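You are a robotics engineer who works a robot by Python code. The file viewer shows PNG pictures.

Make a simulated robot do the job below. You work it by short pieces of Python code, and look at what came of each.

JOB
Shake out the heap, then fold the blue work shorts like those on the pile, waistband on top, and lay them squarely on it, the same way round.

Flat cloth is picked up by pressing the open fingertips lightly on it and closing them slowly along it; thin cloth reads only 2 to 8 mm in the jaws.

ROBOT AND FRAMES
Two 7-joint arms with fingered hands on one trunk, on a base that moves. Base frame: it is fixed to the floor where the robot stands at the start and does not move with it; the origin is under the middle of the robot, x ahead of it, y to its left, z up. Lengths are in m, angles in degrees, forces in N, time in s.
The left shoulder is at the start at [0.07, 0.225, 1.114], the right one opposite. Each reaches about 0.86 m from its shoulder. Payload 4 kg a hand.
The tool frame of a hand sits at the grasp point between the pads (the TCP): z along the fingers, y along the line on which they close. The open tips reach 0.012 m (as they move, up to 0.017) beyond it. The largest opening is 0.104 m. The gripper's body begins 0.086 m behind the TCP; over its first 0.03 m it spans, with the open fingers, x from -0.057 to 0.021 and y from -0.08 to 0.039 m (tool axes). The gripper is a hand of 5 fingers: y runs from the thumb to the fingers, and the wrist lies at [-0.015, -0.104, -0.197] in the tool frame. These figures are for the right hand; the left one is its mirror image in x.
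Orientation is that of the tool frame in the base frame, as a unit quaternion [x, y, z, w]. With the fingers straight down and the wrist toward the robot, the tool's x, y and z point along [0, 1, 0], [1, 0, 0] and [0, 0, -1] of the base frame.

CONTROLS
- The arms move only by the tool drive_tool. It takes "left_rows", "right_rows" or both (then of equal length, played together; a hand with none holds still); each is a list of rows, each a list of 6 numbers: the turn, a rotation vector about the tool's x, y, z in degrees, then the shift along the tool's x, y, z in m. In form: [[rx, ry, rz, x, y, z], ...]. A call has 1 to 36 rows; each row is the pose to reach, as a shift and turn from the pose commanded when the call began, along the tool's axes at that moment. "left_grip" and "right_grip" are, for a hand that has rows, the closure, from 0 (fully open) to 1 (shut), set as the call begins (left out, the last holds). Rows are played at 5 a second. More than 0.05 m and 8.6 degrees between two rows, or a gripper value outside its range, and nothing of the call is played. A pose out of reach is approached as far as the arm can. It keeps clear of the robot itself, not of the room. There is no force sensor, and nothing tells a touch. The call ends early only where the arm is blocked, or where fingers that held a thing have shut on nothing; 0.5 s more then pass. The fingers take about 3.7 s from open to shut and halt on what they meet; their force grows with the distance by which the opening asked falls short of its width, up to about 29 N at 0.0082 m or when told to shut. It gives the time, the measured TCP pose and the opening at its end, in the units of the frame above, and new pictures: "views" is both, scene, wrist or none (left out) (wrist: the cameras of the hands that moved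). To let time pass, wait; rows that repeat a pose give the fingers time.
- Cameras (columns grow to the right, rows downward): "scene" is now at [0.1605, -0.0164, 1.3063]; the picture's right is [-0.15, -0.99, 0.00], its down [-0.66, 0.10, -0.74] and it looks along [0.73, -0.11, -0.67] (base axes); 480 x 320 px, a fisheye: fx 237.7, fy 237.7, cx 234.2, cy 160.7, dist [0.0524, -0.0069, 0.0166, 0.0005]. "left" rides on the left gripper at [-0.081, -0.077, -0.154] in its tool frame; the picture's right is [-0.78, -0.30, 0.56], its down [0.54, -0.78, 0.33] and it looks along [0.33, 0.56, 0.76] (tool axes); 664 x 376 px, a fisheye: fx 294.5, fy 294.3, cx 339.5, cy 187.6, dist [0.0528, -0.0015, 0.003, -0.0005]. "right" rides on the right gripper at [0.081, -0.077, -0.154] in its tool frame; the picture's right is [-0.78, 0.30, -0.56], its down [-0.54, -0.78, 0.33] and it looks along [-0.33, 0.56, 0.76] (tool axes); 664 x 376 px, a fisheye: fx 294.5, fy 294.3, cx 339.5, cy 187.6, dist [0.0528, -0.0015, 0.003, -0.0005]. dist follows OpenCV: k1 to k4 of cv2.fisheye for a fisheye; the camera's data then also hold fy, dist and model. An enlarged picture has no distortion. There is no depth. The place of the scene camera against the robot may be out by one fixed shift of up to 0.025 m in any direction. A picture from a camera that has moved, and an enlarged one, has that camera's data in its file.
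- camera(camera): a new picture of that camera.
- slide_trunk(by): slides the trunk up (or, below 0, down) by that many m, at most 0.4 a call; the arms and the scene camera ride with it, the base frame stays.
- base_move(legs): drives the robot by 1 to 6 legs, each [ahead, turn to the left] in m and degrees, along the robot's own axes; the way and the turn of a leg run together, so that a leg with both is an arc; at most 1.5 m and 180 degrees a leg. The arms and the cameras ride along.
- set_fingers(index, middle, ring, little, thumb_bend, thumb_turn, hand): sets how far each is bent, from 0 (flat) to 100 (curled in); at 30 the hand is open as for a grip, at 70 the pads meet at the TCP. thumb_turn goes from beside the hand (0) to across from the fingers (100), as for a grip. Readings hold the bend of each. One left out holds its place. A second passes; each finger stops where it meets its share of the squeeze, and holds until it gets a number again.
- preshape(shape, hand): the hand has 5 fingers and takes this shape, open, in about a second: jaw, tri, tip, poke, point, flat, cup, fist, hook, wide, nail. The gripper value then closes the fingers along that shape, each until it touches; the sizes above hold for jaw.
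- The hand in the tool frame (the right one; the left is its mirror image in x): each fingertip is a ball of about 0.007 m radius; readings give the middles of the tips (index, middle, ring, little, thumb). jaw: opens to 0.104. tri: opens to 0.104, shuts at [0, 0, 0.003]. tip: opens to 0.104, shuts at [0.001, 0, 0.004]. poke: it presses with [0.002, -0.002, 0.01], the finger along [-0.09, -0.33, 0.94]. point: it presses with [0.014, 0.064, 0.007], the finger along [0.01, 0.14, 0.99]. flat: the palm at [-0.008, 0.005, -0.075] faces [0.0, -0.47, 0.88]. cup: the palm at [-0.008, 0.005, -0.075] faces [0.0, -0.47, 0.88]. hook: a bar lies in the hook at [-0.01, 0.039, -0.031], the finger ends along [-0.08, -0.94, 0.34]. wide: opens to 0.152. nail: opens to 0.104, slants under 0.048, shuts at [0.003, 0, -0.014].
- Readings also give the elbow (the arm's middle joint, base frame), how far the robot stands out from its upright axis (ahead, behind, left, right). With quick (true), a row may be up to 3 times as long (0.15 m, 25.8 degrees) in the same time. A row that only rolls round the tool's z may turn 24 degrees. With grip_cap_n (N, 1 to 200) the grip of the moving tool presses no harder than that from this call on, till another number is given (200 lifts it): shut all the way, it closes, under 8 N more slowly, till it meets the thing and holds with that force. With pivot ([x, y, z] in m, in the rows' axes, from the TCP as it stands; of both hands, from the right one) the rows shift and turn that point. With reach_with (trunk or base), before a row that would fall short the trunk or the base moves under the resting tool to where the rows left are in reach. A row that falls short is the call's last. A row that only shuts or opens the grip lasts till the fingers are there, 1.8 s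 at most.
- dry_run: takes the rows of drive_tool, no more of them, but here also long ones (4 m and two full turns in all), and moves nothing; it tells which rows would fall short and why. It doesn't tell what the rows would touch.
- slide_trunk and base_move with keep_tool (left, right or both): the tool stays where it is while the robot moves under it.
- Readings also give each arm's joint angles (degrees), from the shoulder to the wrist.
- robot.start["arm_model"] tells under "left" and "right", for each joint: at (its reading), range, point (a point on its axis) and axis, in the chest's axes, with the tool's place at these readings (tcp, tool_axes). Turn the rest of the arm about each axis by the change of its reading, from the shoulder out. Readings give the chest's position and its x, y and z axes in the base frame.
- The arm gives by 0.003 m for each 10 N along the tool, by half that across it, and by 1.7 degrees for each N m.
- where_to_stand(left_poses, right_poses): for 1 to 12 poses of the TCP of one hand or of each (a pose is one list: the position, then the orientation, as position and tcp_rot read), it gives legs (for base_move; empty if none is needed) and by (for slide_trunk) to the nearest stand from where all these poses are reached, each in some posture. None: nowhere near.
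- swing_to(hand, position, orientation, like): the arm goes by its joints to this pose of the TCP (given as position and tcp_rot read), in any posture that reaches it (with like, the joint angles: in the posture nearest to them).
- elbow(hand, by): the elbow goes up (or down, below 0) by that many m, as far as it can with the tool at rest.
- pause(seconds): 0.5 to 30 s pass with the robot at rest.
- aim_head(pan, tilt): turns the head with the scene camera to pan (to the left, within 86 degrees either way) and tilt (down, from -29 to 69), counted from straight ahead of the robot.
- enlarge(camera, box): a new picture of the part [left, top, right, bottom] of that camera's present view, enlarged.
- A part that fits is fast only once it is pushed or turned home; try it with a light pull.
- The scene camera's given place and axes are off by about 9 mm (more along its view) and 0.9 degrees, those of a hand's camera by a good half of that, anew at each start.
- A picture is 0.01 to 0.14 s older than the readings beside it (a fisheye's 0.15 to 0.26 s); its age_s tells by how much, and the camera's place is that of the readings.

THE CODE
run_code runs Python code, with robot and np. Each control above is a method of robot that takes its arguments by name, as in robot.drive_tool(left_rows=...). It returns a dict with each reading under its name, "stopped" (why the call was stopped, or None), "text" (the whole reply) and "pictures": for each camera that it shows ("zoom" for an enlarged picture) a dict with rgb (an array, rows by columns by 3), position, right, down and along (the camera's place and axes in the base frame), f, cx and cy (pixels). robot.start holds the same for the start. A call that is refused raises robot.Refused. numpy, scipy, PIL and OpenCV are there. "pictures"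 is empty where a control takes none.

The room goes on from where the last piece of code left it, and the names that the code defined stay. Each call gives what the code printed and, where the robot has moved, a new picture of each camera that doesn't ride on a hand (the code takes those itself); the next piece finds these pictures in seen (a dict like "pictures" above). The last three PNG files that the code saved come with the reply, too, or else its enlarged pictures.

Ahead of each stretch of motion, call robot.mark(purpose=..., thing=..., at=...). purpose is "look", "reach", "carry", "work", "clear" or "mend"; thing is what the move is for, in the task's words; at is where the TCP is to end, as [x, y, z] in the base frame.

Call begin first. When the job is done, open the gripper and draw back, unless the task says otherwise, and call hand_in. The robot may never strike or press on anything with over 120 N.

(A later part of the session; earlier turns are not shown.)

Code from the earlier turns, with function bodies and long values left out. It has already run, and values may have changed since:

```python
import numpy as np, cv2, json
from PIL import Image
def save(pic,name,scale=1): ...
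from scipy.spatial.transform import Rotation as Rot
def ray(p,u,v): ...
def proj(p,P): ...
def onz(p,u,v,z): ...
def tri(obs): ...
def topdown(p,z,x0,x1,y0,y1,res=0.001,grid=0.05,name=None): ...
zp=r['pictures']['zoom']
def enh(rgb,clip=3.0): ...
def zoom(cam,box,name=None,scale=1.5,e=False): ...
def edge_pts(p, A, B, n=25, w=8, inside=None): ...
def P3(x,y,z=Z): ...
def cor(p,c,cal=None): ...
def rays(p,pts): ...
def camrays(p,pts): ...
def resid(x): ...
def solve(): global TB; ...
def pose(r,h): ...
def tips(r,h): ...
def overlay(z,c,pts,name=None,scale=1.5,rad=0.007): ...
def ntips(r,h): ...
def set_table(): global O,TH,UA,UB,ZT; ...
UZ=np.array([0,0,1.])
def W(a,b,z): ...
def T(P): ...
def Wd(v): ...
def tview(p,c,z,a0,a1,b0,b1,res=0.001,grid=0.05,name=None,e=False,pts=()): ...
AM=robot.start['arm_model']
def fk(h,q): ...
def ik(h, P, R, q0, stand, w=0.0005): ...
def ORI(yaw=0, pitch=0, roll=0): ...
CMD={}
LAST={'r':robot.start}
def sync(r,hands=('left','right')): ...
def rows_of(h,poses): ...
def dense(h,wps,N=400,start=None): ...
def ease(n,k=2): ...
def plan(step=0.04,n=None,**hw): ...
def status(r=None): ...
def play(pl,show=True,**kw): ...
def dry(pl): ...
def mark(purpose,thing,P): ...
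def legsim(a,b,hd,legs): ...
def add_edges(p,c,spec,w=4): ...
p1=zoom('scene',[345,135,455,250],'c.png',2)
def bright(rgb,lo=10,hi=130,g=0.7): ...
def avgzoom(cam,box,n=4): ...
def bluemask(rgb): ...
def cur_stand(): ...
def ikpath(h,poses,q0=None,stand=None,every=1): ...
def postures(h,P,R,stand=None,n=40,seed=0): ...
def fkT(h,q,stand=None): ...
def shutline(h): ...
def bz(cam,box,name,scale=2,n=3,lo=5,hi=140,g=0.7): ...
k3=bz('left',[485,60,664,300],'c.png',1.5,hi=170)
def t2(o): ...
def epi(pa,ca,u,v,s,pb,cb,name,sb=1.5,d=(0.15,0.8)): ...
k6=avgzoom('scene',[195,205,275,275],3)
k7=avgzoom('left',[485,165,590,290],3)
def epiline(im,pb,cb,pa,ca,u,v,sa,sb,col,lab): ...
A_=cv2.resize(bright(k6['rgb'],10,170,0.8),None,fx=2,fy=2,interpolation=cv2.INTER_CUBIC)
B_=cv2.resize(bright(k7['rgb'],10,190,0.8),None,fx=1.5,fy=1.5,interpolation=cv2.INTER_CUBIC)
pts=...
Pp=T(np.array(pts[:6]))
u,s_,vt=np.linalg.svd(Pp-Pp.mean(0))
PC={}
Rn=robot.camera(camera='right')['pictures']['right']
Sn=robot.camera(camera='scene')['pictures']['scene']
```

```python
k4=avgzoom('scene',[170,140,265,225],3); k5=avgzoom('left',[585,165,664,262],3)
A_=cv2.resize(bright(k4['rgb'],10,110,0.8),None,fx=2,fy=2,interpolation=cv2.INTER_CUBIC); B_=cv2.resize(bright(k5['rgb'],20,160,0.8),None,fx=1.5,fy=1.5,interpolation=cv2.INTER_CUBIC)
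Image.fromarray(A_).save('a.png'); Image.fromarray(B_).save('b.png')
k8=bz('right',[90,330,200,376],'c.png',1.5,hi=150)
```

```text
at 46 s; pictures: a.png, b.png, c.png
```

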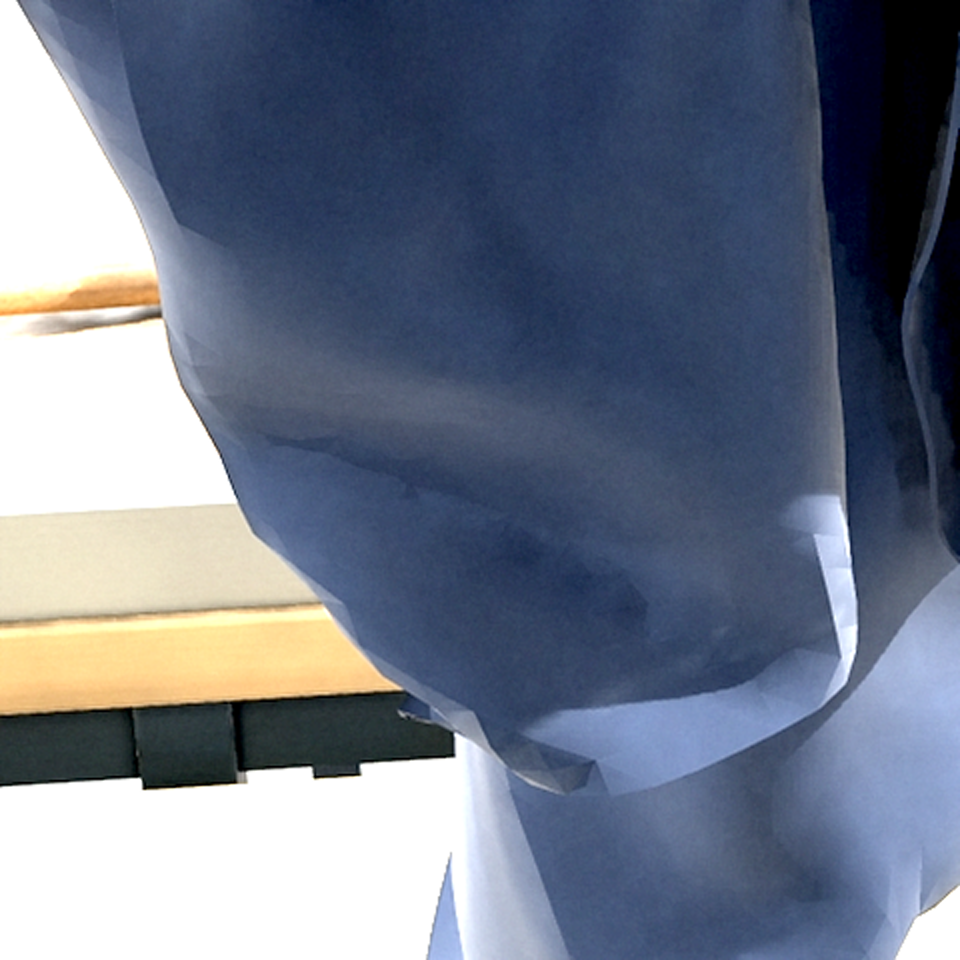

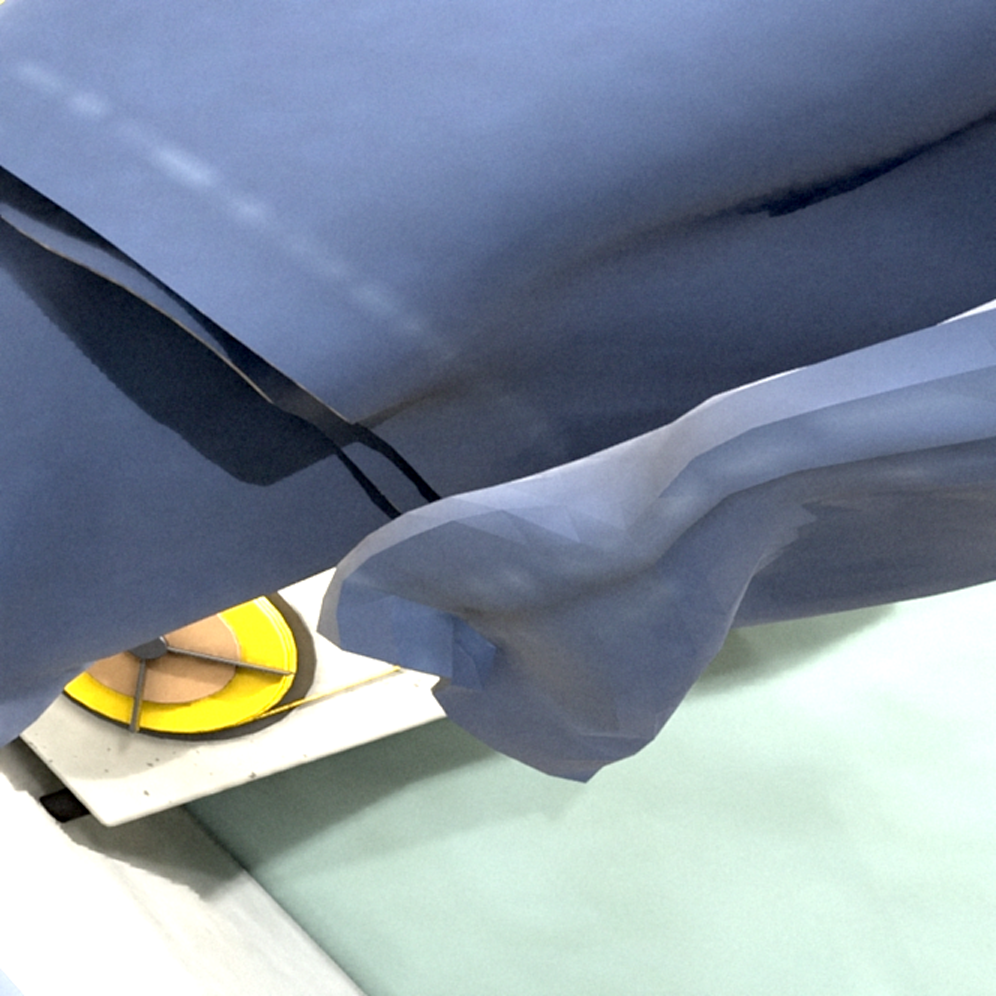

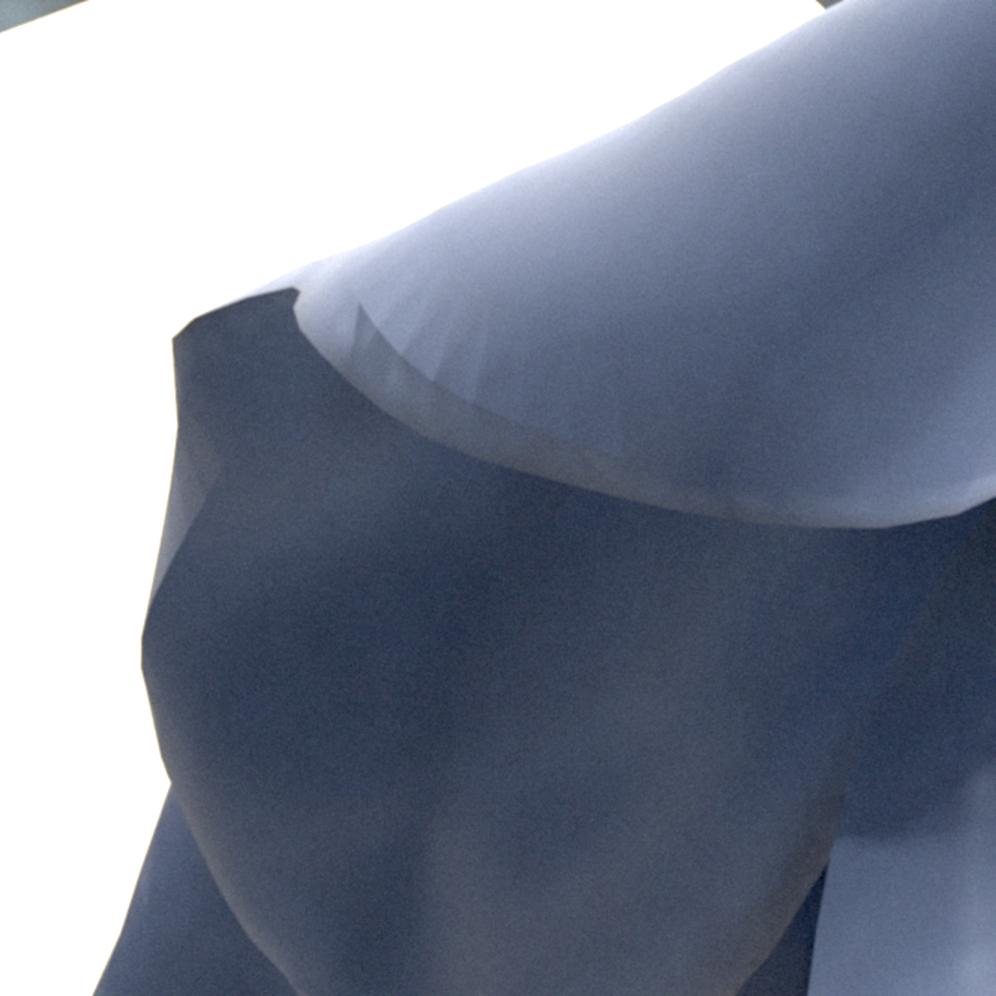

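```python
Lp=[(996,300),(712,397),(665,430),(440,500),(345,560),(318,630),(345,650),(450,615),(495,650),(450,678),(433,690),(587,780),(655,735),(750,575)]
A_=cv2.resize(bright(k4['rgb'],10,110,0.8),None,fx=2,fy=2,interpolation=cv2.INTER_CUBIC)
for i,(u,v) in enumerate(Lp): epiline(A_,k4,'S',k5,'L',u,v,1.5,2,(255,0,0),str(i))
Image.fromarray(A_).save('a.png')
```

```text
at 46 s; pictures: a.png
```

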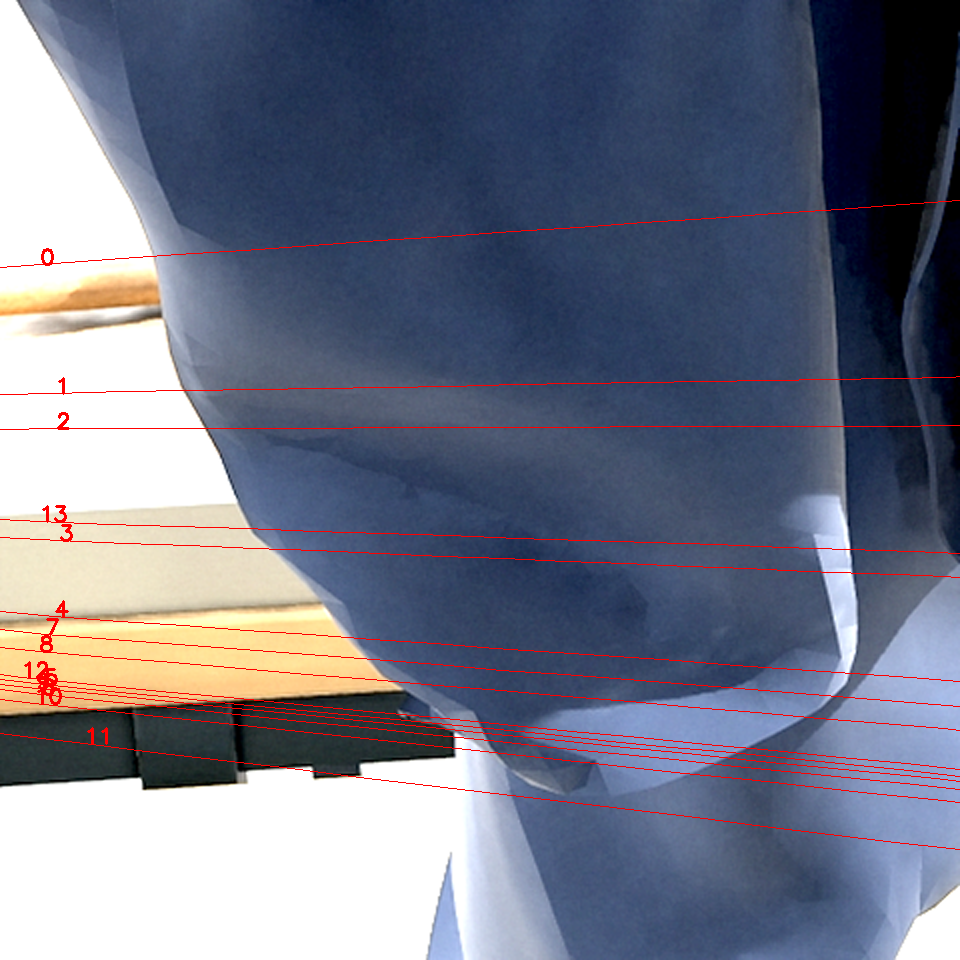

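```python
for i,s in [(0,(155,257)),(1,(182,388)),(2,(205,428)),(3,(270,548)),(4,(350,635)),(5,(405,712)),(6,(400,714)),(9,(440,724)),(8,(420,685)),(10,(470,745)),(11,(570,793)),(12,(790,745)),(12,(530,725)),(13,(850,548))]:
    print(i,end=' '); t2([(k4,'S',s[0],s[1],2),(k5,'L',*Lp[i],1.5)])
```

```text
0 [0.337 0.236 1.206] [0.0, 0.0]
1 [0.339 0.238 1.184] [0.0002, 0.0002]
2 [0.342 0.237 1.178] [0.0, 0.0]
3 [0.35  0.239 1.154] [0.0001, 0.0001]
4 [0.361 0.237 1.139] [0.0002, 0.0002]
5 [0.37  0.23  1.128] [0.0007, 0.0007]
6 [0.369 0.226 1.129] [0.0013, 0.0013]
9 [0.375 0.217 1.134] [0.0004, 0.0004]
8 [0.373 0.218 1.141] [0.0001, 0.0001]
10 [0.38  0.216 1.13 ] [0.0004, 0.0004]
11 [0.394 0.198 1.133] [0.0007, 0.0007]
12 [0.427 0.198 1.138] [0.0005, 0.0005]
12 [0.389 0.201 1.143] [0.0001, 0.0001]
13 [0.438 0.215 1.162] [0.0001, 0.0001]
at 46 s; pictures: none, as the robot has not moved
```

```python
def ORI2(zdir,ydir):
    z=Wd(np.array(zdir,float)); z/=np.linalg.norm(z); y=Wd(np.array(ydir,float)); y-=z*(y@z); y/=np.linalg.norm(y)
    return Rot.from_matrix(np.stack([np.cross(y,z),y,z],1))
def track(h,wps,q0=None,stand=None,start=None,n=6):
    P,R,s=dense(h,wps,N=n+1,start=start); q=np.array(LAST['r'][h+'_joint angles'] if q0 is None else q0,float); stand=stand or cur_stand(); worst=0; rg=np.array(AM[h]['range']); mm=999
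    for i in range(1,n+1):
        q,e,er,el=ik(h,P[i],R[i],q,stand); worst=max(worst,e); mm=min(mm,(q-rg[:,0]).min(),(rg[:,1]-q).min())
    print(h,q.round(),'worst',round(worst,3),'margin',round(mm),'elb',el.round(2)); return q
for a,b in ((0.45,0.27),(0.52,0.25)):
  for yaw,pit,rol in ((-35,20,0),(-35,10,30),(-55,0,40),(-55,20,40),(-65,0,45)):
    print(a,yaw,pit,rol,end=' '); track('right',[(W(a,b,1.50),ORI(yaw,pit,rol))])
for rot in (60,80,90):
    t=np.radians(120-rot); z=[np.cos(t),np.sin(t),0.3]; y=[-np.sin(t),np.cos(t),0]
    for a in (0.44,0.51):
        print(rot,a,end=' '); track('left',[(W(a,0.29,1.01),ORI2(z,y))])
```

```text
0.45 -35 20 0 right [ 148.  -18.  -68.    7.   45. -103.   39.] worst 0.015 margin 5 elb [ 0.48 -0.05  1.38]
0.45 -35 10 30 right [ 141.   -2.  -52.   31.   52. -106.   65.] worst 0.0 margin 9 elb [ 0.58 -0.01  1.38]
0.45 -55 0 40 right [ 142.   -5.  -52.   28.   46. -111.   86.] worst 0.0 margin 4 elb [ 0.56 -0.02  1.38]
0.45 -55 20 40 right [ 135.    1.  -56.   52.   37. -112.   85.] worst 0.0 margin 3 elb [0.6  0.01 1.36]
0.45 -65 0 45 right [ 141.   -4.  -59.   34.   48. -113.   99.] worst 0.0 margin 2 elb [ 0.57 -0.01  1.38]
0.52 -35 20 0 right [ 149.  -12.  -68.    7.   44. -106.   33.] worst 0.001 margin 4 elb [ 0.52 -0.05  1.39]
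0.52 -35 10 30 right [ 138.   10.  -51.   45.   54. -112.   64.] worst 0.0 margin 3 elb [ 0.65 -0.    1.36]
0.52 -55 0 40 right [ 142.   10.  -65.   45.   63. -113.   90.] worst 0.0 margin 2 elb [ 0.65 -0.02  1.38]
0.52 -55 20 40 right [ 137.   14.  -61.   64.   47. -113.   86.] worst 0.0 margin 2 elb [0.67 0.   1.36]
0.52 -65 0 45 right [ 144.   11.  -72.   50.   65. -113.  103.] worst 0.0 margin 2 elb [ 0.65 -0.03  1.38]
60 0.44 left [  7. -18. -38. 102. -91. -45. 163.] worst 0.0 margin 2 elb [ 0.27 -0.14  0.81]
60 0.51 left [ 16. -21. -46.  89. -92. -56. 169.] worst 0.0 margin 2 elb [ 0.28 -0.11  0.83]
80 0.44 left [  1. -21. -24. 110. -40. -16. 117.] worst 0.0 margin 2 elb [ 0.28 -0.18  0.81]
80 0.51 left [  7. -21. -34. 100. -72. -24. 151.] worst 0.0 margin 2 elb [ 0.28 -0.15  0.81]
90 0.44 left [  4. -16. -20. 111.   3. -17.  84.] worst 0.0 margin 7 elb [ 0.25 -0.16  0.8 ]
90 0.51 left [  6. -21. -27. 103. -29. -14. 110.] worst 0.0 margin 2 elb [ 0.28 -0.15  0.81]
at 46 s; pictures: none, as the robot has not moved
```

```python
w1=avgzoom('scene',[225,110,305,205],3)
w2=avgzoom('right',[150,330,300,376],3)
Image.fromarray(cv2.resize(bright(w1['rgb'],5,140,0.7),None,fx=2,fy=2,interpolation=cv2.INTER_CUBIC)).save('a.png')
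save({'rgb':bright(w2['rgb'],5,170,0.7)},'b.png',1.5)
w3=bz('right',[60,230,370,376],'c.png',1.5,hi=150)
```

```text
at 46 s; pictures: a.png, b.png, c.png
```

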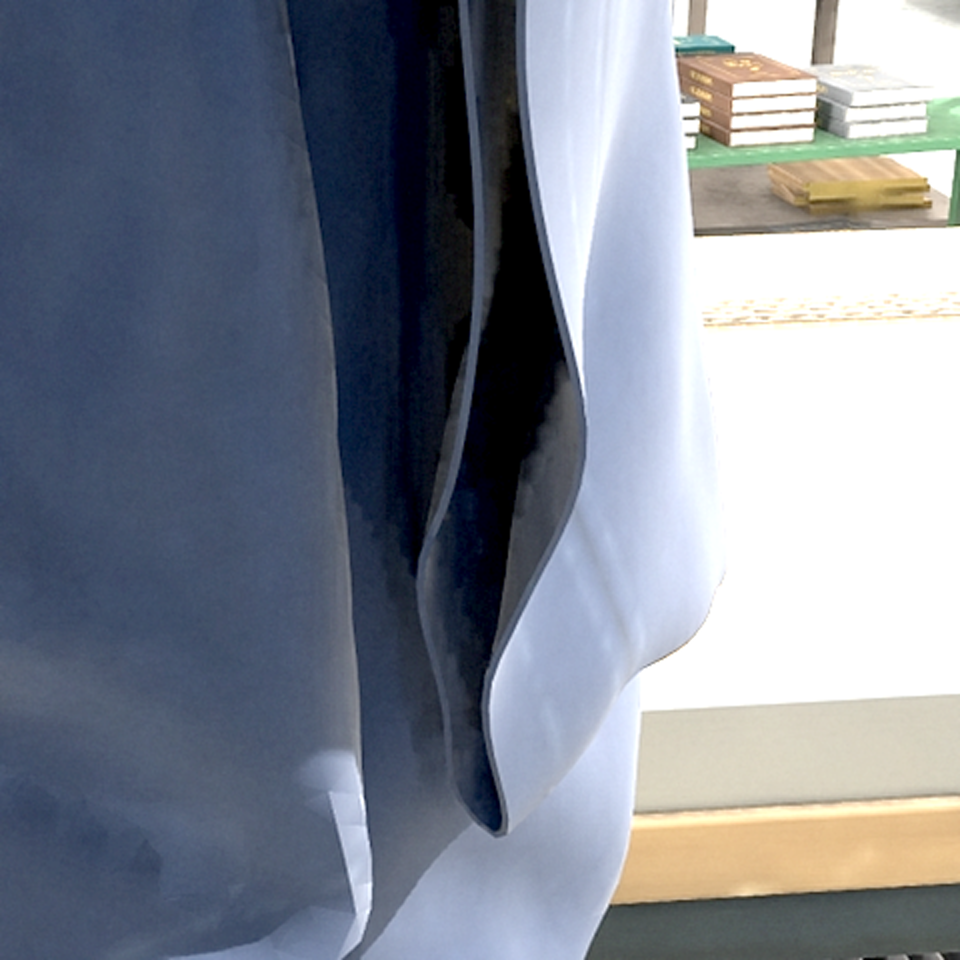

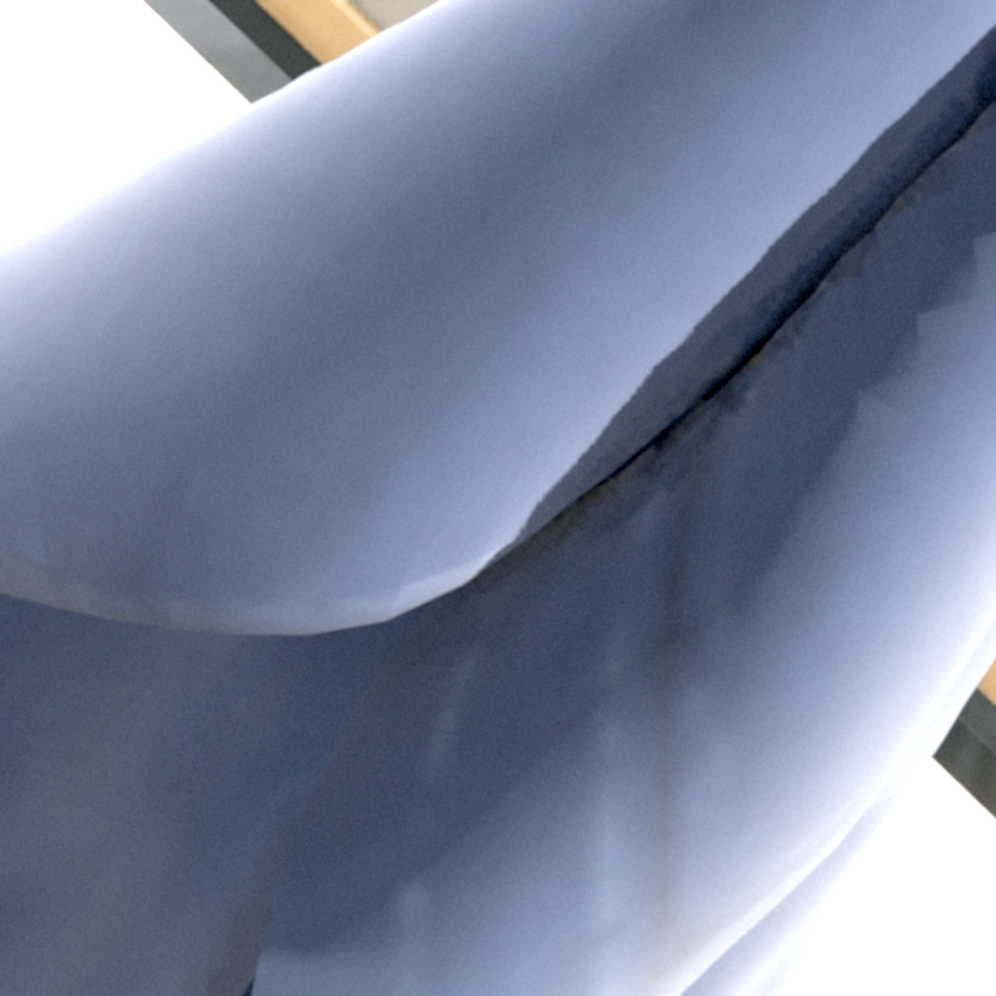

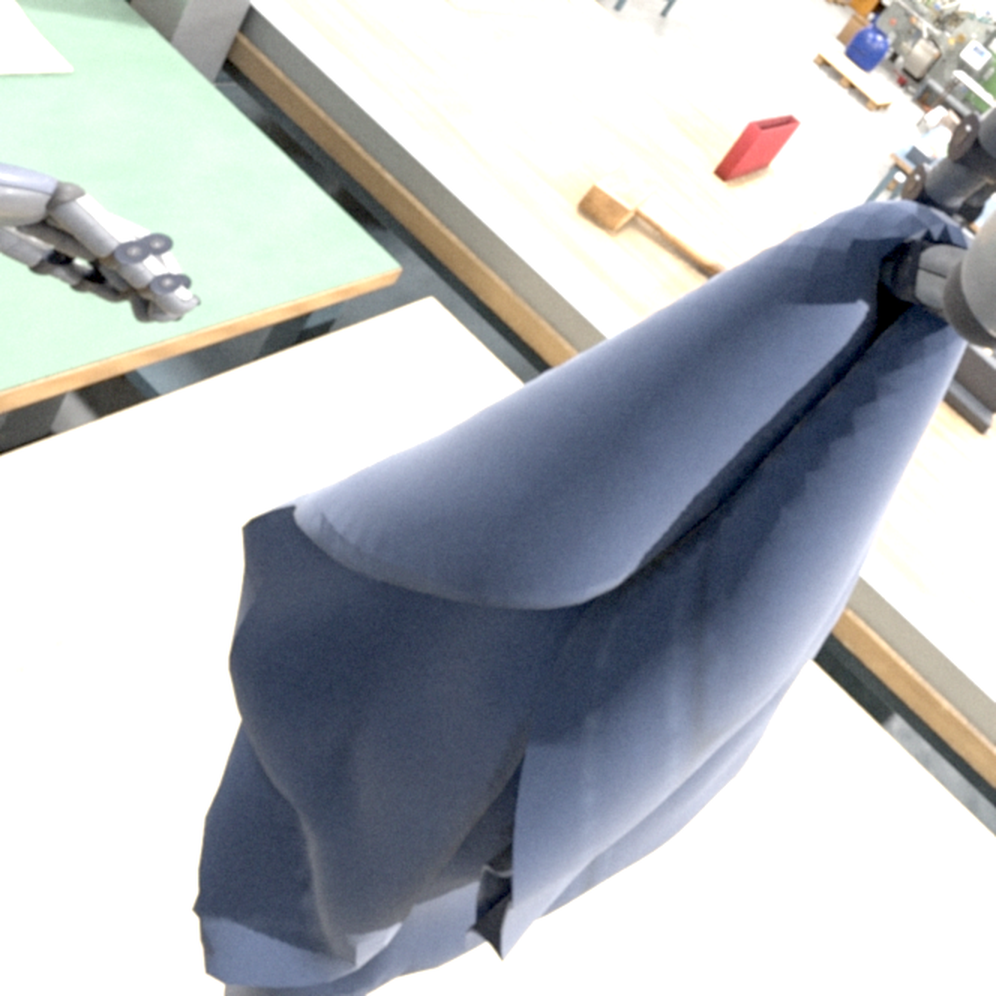

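```python
B_=cv2.resize(bright(w3['rgb'],5,150,0.7),None,fx=3,fy=3,interpolation=cv2.INTER_CUBIC)
Sp=[(500,833),(487,700),(585,440),(420,575),(455,800),(635,680),(720,590),(520,60)]
for i,(u,v) in enumerate(Sp): epiline(B_,w3,'R',w1,'S',u,v,2,3,(255,0,0),str(i))
for i,(u,v) in enumerate(Sp):
    q=cor(w1,'S'); dd=ray(q,u/2-.5,v/2-.5)
    for t in (0.34,0.36,0.38,0.40,0.42):
        uu=(proj(cor(w3,'R'),q['position']+dd*t)+.5)*3; cv2.putText(B_,'%d'%i,(int(uu[0]),int(uu[1])),0,0.5,(0,160,0),1)
Image.fromarray(B_[1400:1992,600:1500]).resize((1350,888)).save('a.png')
```

```text
at 46 s; pictures: a.png
```

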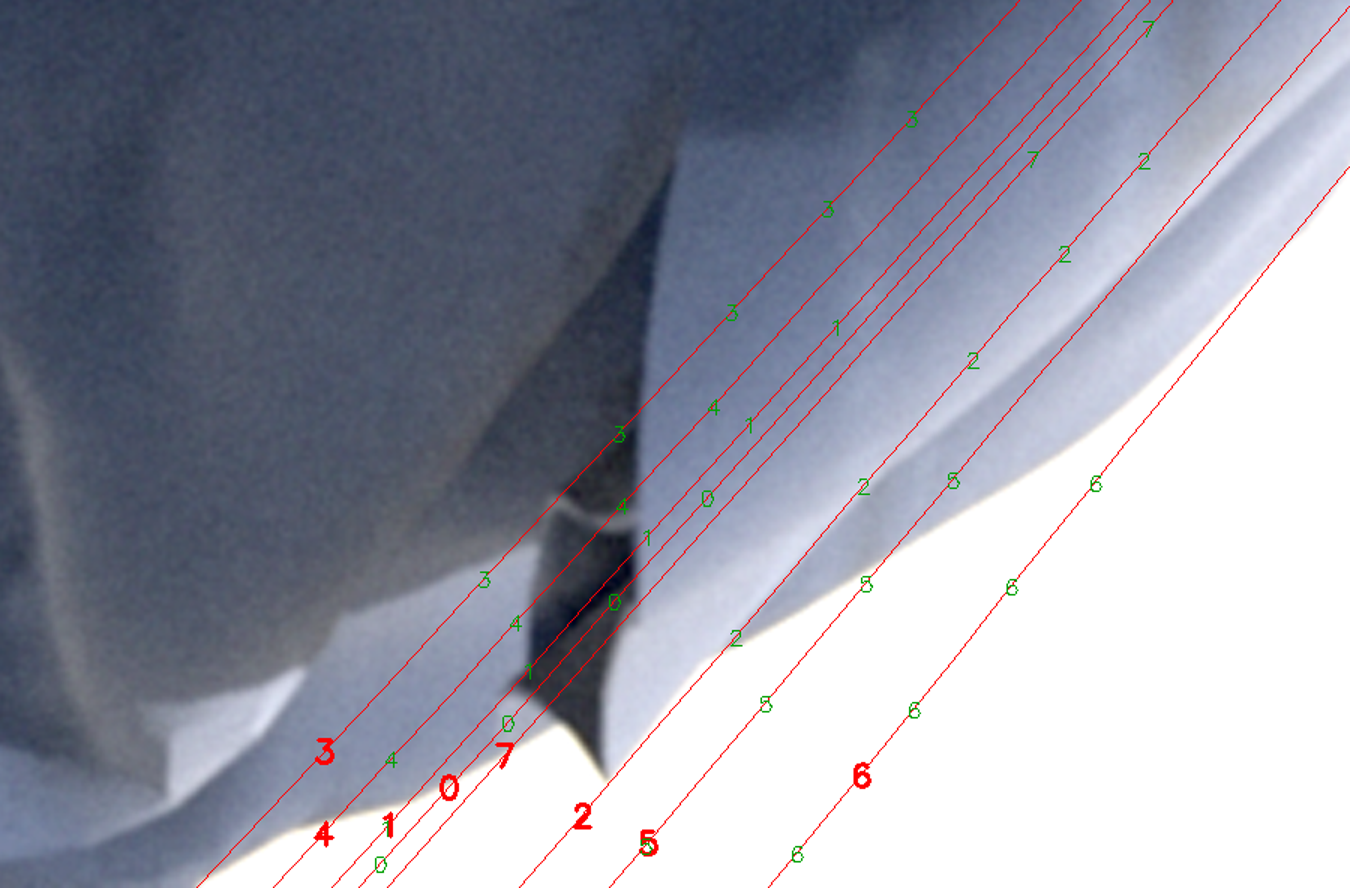

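```python
def cr(u,v): return (600+u/1.5,1400+v/1.5)
for i,m in [(0,(530,698)),(1,(512,686)),(2,(607,778)),(3,(555,500)),(4,(535,603)),(5,(878,565)),(6,(1220,315)),(7,(625,620))]:
    print(i,end=' '); t2([(w1,'S',*Sp[i],2),(w3,'R',*cr(*m),3)])
print(T(cor(w1,'S')['position']))
```

```text
0 [0.465 0.235 1.144] [0.0001, 0.0001]
1 [0.459 0.223 1.174] [0.0001, 0.0001]
2 [0.466 0.204 1.223] [0.0002, 0.0002]
3 [0.448 0.226 1.194] [0.0001, 0.0001]
4 [0.458 0.239 1.148] [0.0001, 0.0001]
5 [0.493 0.258 1.159] [0.0002, 0.0002]
6 [0.524 0.308 1.152] [0.0006, 0.0006]
7 [0.451 0.188 1.279] [0.0, 0.0]
[ 0.38233946 -0.08987921  1.33323773]
at 46 s; pictures: none, as the robot has not moved
```

```python
RP=(W(0.44,0.30,1.42),ORI(-30,22,25))
track('right',[RP])
t=np.radians(25); zL=[np.cos(t),np.sin(t),0.05]; yL=[-np.sin(t),np.cos(t),0]
RL=ORI2(zL,yL); GL=W(0.44+0.01,0.30-0.06,1.13)
LP=(GL-0.17*RL.apply([0,0,1]),RL); print(T(LP[0]))
q=track('left',[LP]); track('left',[(GL,RL)],q0=q,start=LP)
pl=plan(right=[RP],left=[LP],step=0.035); print(len(pl['left'])); dry(pl);
```

```text
right [ 125.    9.  -55.   66.   47. -106.   72.] worst 0.0 margin 9 elb [0.64 0.05 1.31]
[0.29611991 0.16824453 1.12151061]
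left [ 20.  45. -17. 142.  27. -40. 122.] worst 0.036 margin 2 elb [-0.07 -0.09  0.9 ]
left [ 29.  -3. -34. 130.  -6. -66. 108.] worst 0.031 margin 2 elb [ 0.19 -0.02  0.84]
11
left hand would fall short: row 8, 9, 10, 11 (row 8: joint 4 at its end (1 is at the shoulder); short by 0.003 m and 0.0 degrees; the last pose is in reach with the trunk moved by 0.15 m; with reach_with the robot looks for a place from which the rows are in reach)
left fingertips at the last pose, as now bent (base frame): [[0.694, -0.038, 1.128], [0.697, -0.038, 1.111], [0.695, -0.036, 1.094], [0.679, -0.026, 1.078], [0.618, -0.127, 1.122]]
right fingertips at the last pose, as now bent (base frame): [[0.84, -0.149, 1.42], [0.838, -0.161, 1.414], [0.837, -0.18, 1.409], [0.868, -0.202, 1.427], [0.825, -0.153, 1.413]]
at 46 s; pictures: scene
```

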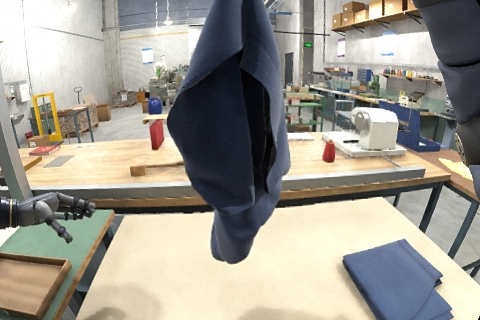

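```python
s0=cur_stand()
for dzT in (0,0.14):
  stand=(s0[0],s0[1],s0[2],s0[3]+dzT); print('trunk',dzT)
  for a,b,z,yaw in ((0.47,0.37,1.42,-40),(0.48,0.38,1.48,-40)):
    RP=(W(a,b,z),ORI(yaw,25,28)); track('right',[RP],stand=stand,start=(CMD['right'][0]+dzT*UZ,CMD['right'][1]))
    t=np.radians(15); RL=ORI2([np.cos(t),np.sin(t),0],[-np.sin(t),np.cos(t),0]); GL=W(a,b-0.05,z-0.29)
    LP=(GL-0.16*RL.apply([0,0,1]),RL); print(T(LP[0]).round(2))
    q=track('left',[LP],stand=stand,start=(CMD['left'][0]+dzT*UZ,CMD['left'][1])); track('left',[(GL,RL)],q0=q,start=LP,stand=stand)
```

```text
trunk 0
right [123.   6. -58.  55.  37. -98.  71.] worst 0.0 margin 17 elb [0.63 0.06 1.3 ]
[0.32 0.28 1.13]
left [ 37.  37. -23. 127.  39. -46. 110.] worst 0.0 margin 17 elb [-0.04 -0.01  0.91]
left [ 47.  10. -37. 111.  16. -51. 113.] worst 0.0 margin 19 elb [0.11 0.06 0.9 ]
right [134.  -5. -58.  24.  39. -87.  59.] worst 0.0 margin 18 elb [0.56 0.02 1.35]
[0.33 0.29 1.19]
left [ 51.  37. -27. 124.  41. -52. 116.] worst 0.0 margin 20 elb [-0.03  0.03  0.96]
left [ 59.  11. -40. 107.  20. -55. 119.] worst 0.0 margin 22 elb [0.11 0.09 0.96]
trunk 0.14
right [ 105.   16.  -59.   85.   32. -104.   85.] worst 0.0 margin 11 elb [0.68 0.09 1.35]
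[0.32 0.28 1.13]
left [ 13.  29. -19. 121.  40. -30.  87.] worst 0.0 margin 23 elb [-0.   -0.1   0.98]
left [ 23.   2. -28. 106.  18. -34.  87.] worst 0.0 margin 25 elb [ 0.15 -0.05  0.96]
right [ 112.   13.  -58.   73.   35. -101.   79.] worst 0.0 margin 14 elb [0.67 0.08 1.39]
[0.33 0.29 1.19]
left [ 24.  30. -21. 123.  36. -38.  98.] worst 0.0 margin 21 elb [-0.01 -0.06  1.  ]
left [ 33.   4. -32. 106.  14. -41.  99.] worst 0.0 margin 23 elb [ 0.15 -0.    0.99]
at 46 s; pictures: none, as the robot has not moved
```

```python
RP=(W(0.48,0.38,1.48),ORI(-40,25,28))
t=np.radians(8); RL=ORI2([np.cos(t),np.sin(t),0],[-np.sin(t),np.cos(t),0])
LP=(W(0.30,0.295,1.185),RL)
pl=plan(right=[RP],left=[LP],step=0.028); print(len(pl['left'])); dry(pl)
mark('reach','the waistband of the blue work shorts',LP[0])
r=play(pl,left_grip=0.45)
r=robot.pause(seconds=1.5); LAST['r']=r
save(robot.camera(camera='left')['pictures']['left'],'a.png',1.5)
m1=bz('scene',[180,0,360,230],'b.png')
print(r['left_fingertips'])
```

```text
14
every row is in reach
left fingertips at the last pose, as now bent (base frame): [[0.822, -0.002, 1.191], [0.823, -0.002, 1.174], [0.822, 0.002, 1.157], [0.809, 0.016, 1.142], [0.723, -0.064, 1.185]]
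right fingertips at the last pose, as now bent (base frame): [[0.93, -0.153, 1.481], [0.927, -0.164, 1.474], [0.923, -0.183, 1.468], [0.949, -0.21, 1.487], [0.915, -0.154, 1.473]]
left T [0.3001 0.2957 1.1852] err [0.0001 0.0007 0.0002] 0.2 open 0.057 q [54.1, 48.6, -32.6, 117.9, 60.6, -36.9, 106.2] elb [-0.08  0.01  1.  ]
right T [0.4799 0.3803 1.4804] err [-0.0001  0.0003  0.0004] 0.1 open 0.0 q [134.9, -4.8, -61.1, 23.1, 42.1, -86.6, 59.2] elb [0.56 0.01 1.35]
t 49.2 base [ 0.371 -0.273] -2.1 chest z 1.1138 stopped None
[[-0.0056, 0.0349, 0.004], [0.0109, 0.0365, 0.0037], [0.0277, 0.0366, 0.0002], [0.0421, 0.038, -0.0125], [0.001, -0.0362, 0.0036]]
at 51 s; pictures: scene, a.png, b.png
```

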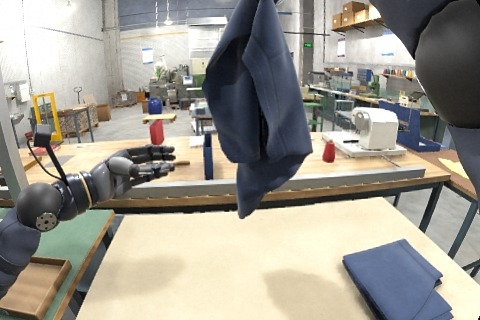

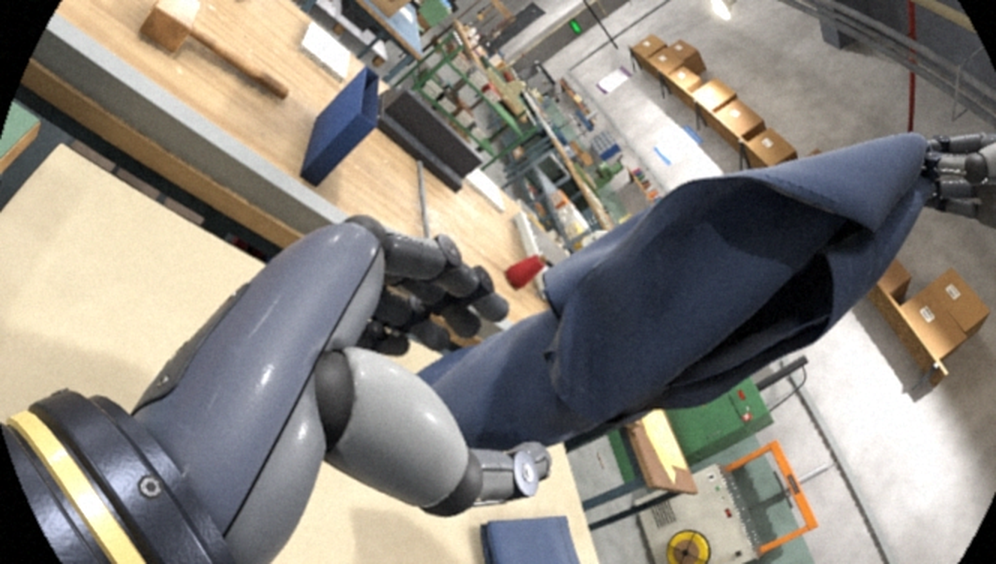

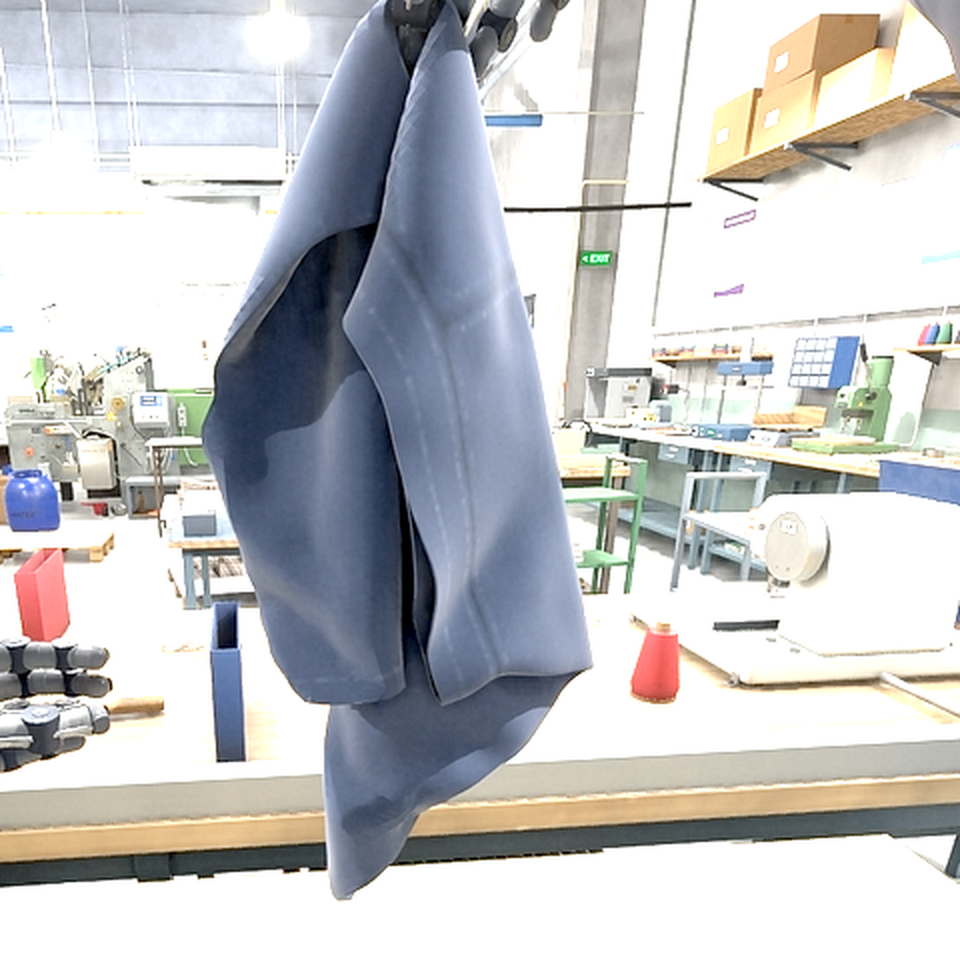

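```python
m2=bz('scene',[225,110,315,180],'a.png',hi=170)
m3=bz('left',[350,180,540,310],'b.png',1.5,hi=120)
m4=bz('right',[60,230,370,376],'c.png',1.5,hi=170)
```

```text
at 53 s; pictures: a.png, b.png, c.png
```

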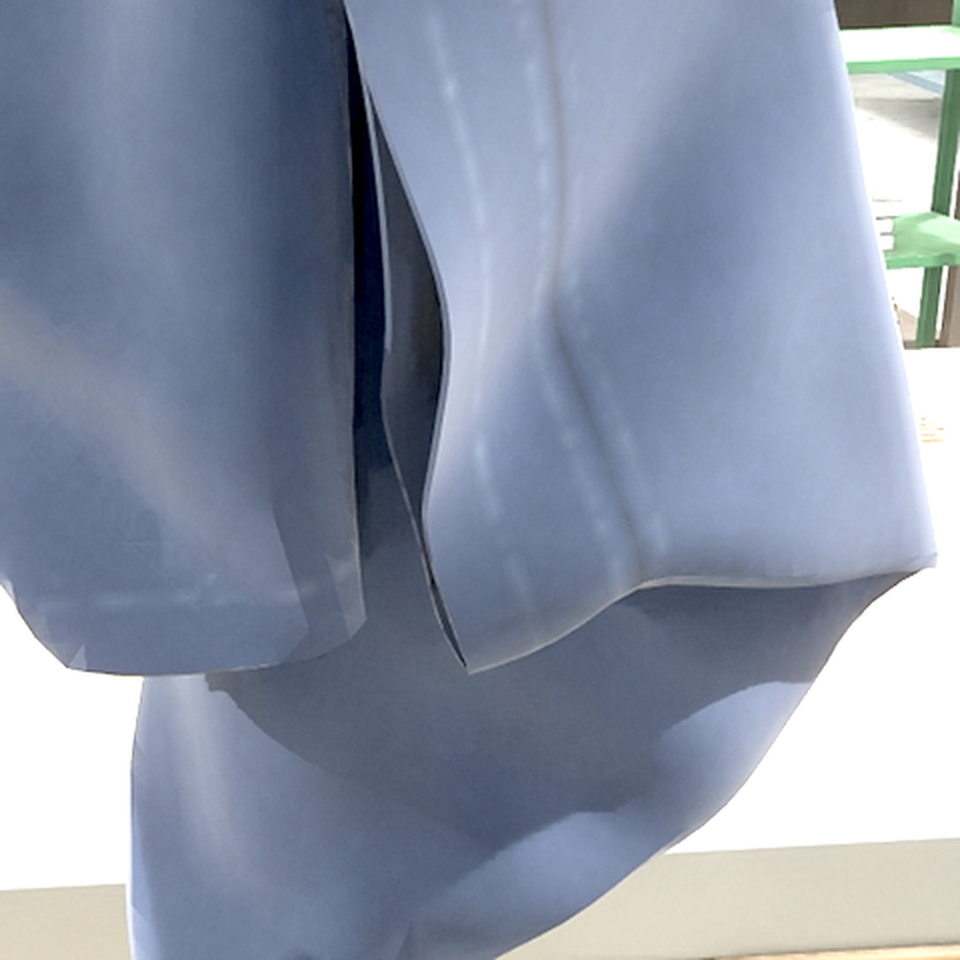

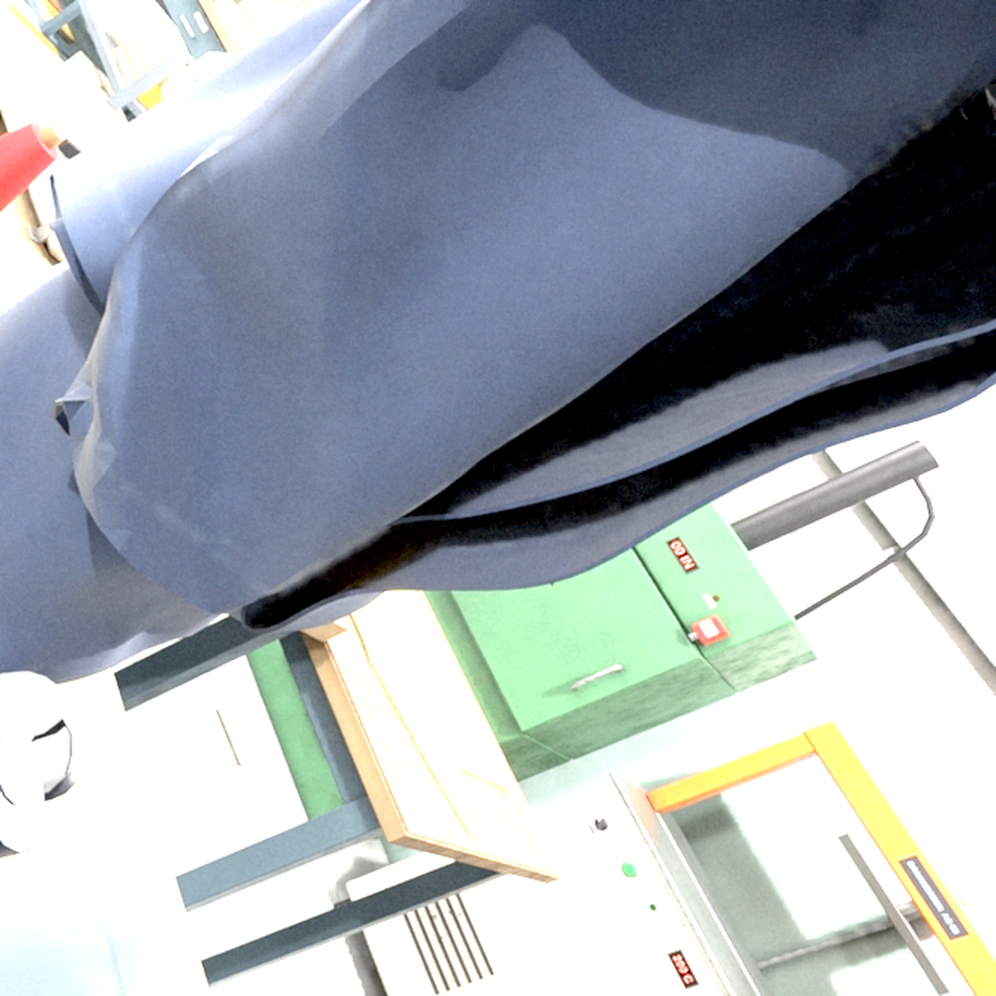

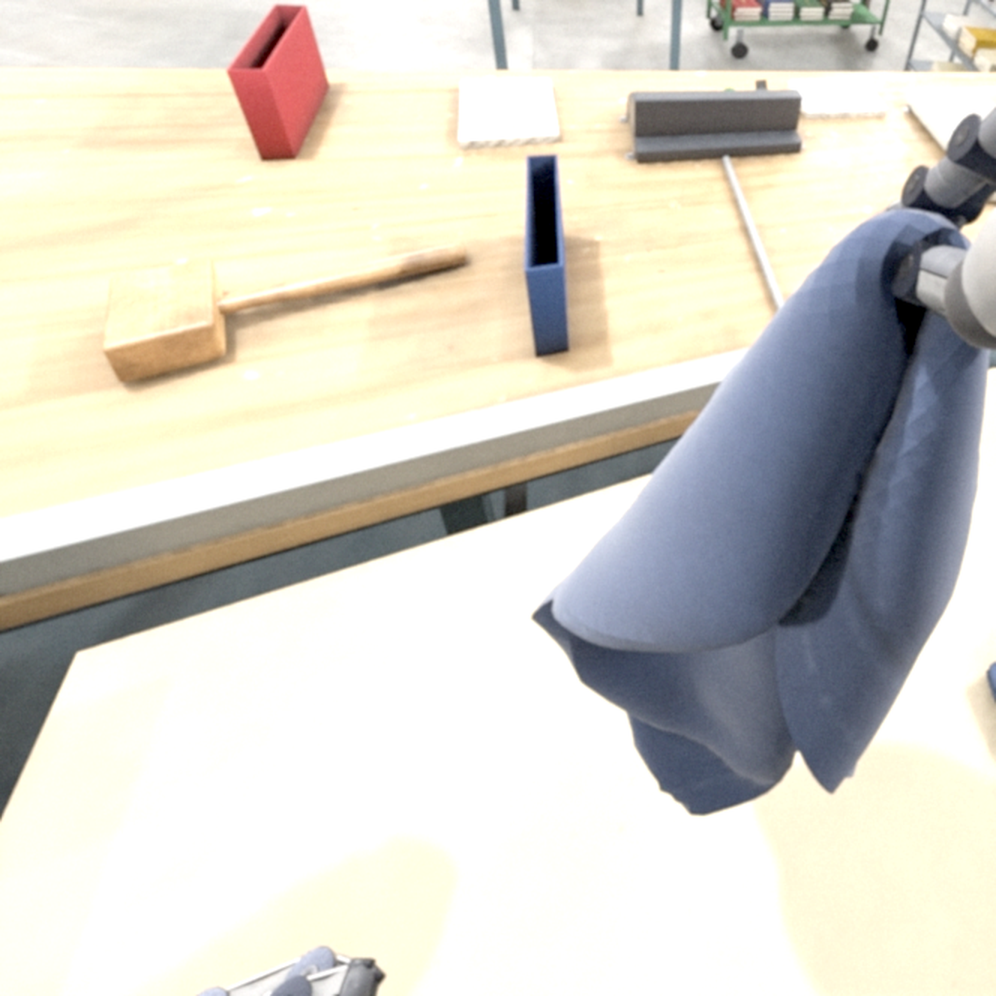

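```python
def match(pa,ca,u,v,sa,pb,cb,poly,sb):
    # point (u,v) of view a, lying on polyline poly of view b
    best=None
    for (x0,y0),(x1,y1) in zip(poly[:-1],poly[1:]):
        for t in np.linspace(0,1,30):
            X,e=tri([(cor(pa,ca),u/sa-.5,v/sa-.5),(cor(pb,cb),(x0+(x1-x0)*t)/sb-.5,(y0+(y1-y0)*t)/sb-.5)])
            if best is None or e[0]<best[1]: best=(X,e[0],(round(x0+(x1-x0)*t),round(y0+(y1-y0)*t)))
    print((u,v),T(best[0]).round(3),best[1],best[2]); return best[0]
front=[(250,628),(290,620),(335,595),(385,590),(480,590),(560,580),(640,540),(790,462),(950,405)]
back=[(243,615),(390,524),(480,515),(600,487),(720,435),(880,360)]
fold=[(225,612),(390,522),(600,378),(850,185)]
for p in [(468,670),(440,590),(422,510),(440,400),(450,330),(400,170)]: match(m2,'S',*p,2,m3,'L',front,1.5)
for p in [(440,610),(383,410),(385,300)]: match(m2,'S',*p,2,m3,'L',back,1.5)
for p in [(362,620),(356,480),(352,300)]: match(m2,'S',*p,2,m3,'L',fold,1.5)
t2([(m2,'S',935,560,2),(m4,'R',852,772,1.5)])
t2([(m2,'S',68,665,2),(m3,'L',75,470,1.5)])
print(T(cor(m3,'L')['position']))
```

```text
(468, 670) [0.49  0.33  1.157] 0.0001 (251, 628)
(440, 590) [0.483 0.325 1.176] 0.0001 (306, 611)
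(422, 510) [0.478 0.321 1.193] 0.0001 (363, 592)
(440, 400) [0.478 0.31  1.216] 0.0001 (467, 590)
(450, 330) [0.478 0.306 1.23 ] 0.0 (530, 584)
(400, 170) [0.468 0.301 1.258] 0.0001 (645, 537)
(440, 610) [0.485 0.333 1.168] 0.0002 (273, 596)
(383, 410) [0.473 0.33  1.209] 0.0001 (396, 523)
(385, 300) [0.471 0.322 1.232] 0.0 (492, 512)
(362, 620) [0.47  0.329 1.168] 0.0003 (253, 596)
(356, 480) [0.468 0.329 1.196] 0.0002 (344, 547)
(352, 300) [0.467 0.332 1.229] 0.0005 (455, 477)
[0.523 0.294 1.187] [0.0375, 0.0375]
[0.416 0.356 1.153] [0.0014, 0.0014]
[0.15846962 0.2049626  1.27100495]
at 53 s; pictures: none, as the robot has not moved
```

```python
RL=ORI2([0.87,0.5,0.26],[-0.5,0.87,0])
off=RL.apply([0,0.036,0.004])
def F(a,b,z=1.187): return (W(a,b,z)-off,RL)
wp=[F(0.43,0.28,1.183),F(0.464,0.298),F(0.469,0.33),F(0.471,0.356)]
pl=plan(left=wp,step=0.02); print(len(pl['left'])); dry(pl); ikpath('left',pl['left'],every=5)
mark('reach','the waistband of the blue work shorts',wp[-1][0])
r=play(pl)
m2=bz('scene',[215,105,315,185],'a.png',hi=170)
m3=bz('left',[270,150,440,330],'b.png',1.5,hi=140)
```

```text
16
every row is in reach
left fingertips at the last pose, as now bent (base frame): [[0.897, -0.16, 1.193], [0.901, -0.162, 1.177], [0.902, -0.161, 1.16], [0.896, -0.156, 1.143], [0.857, -0.219, 1.187]]
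left 0 [0.31 0.29 1.18] [ 53.  47. -32. 119.  57. -38. 109.] 0.0 0.0 [-0.08  0.01  0.99]
left 5 [0.39 0.26 1.18] [ 45.  23. -33. 130.  13. -58. 128.] 0.0 0.0 [0.04 0.04 0.91]
left 10 [0.47 0.25 1.18] [ 42.   1. -44. 124. -21. -65. 135.] 0.0 0.0 [0.16 0.04 0.88]
left 15 [0.49 0.32 1.19] [ 47.   0. -42. 109. -19. -55. 138.] 0.0 0.0 [0.17 0.06 0.9 ]
left T [0.4858 0.3233 1.1859] err [ 0.0002  0.0004 -0.0001] 0.3 open 0.057 q [50.1, 2.8, -44.8, 109.4, -18.4, -56.5, 142.0] elb [0.16 0.07 0.91]
right T [0.4801 0.3813 1.4795] err [ 0.0001  0.0013 -0.0005] 0.1 open 0.0 q [134.7, -4.7, -61.1, 23.5, 42.0, -86.6, 59.4] elb [0.56 0.02 1.35]
t 56.7 base [ 0.371 -0.273] -2.1 chest z 1.1139 stopped None
at 58 s; pictures: scene, a.png, b.png
```

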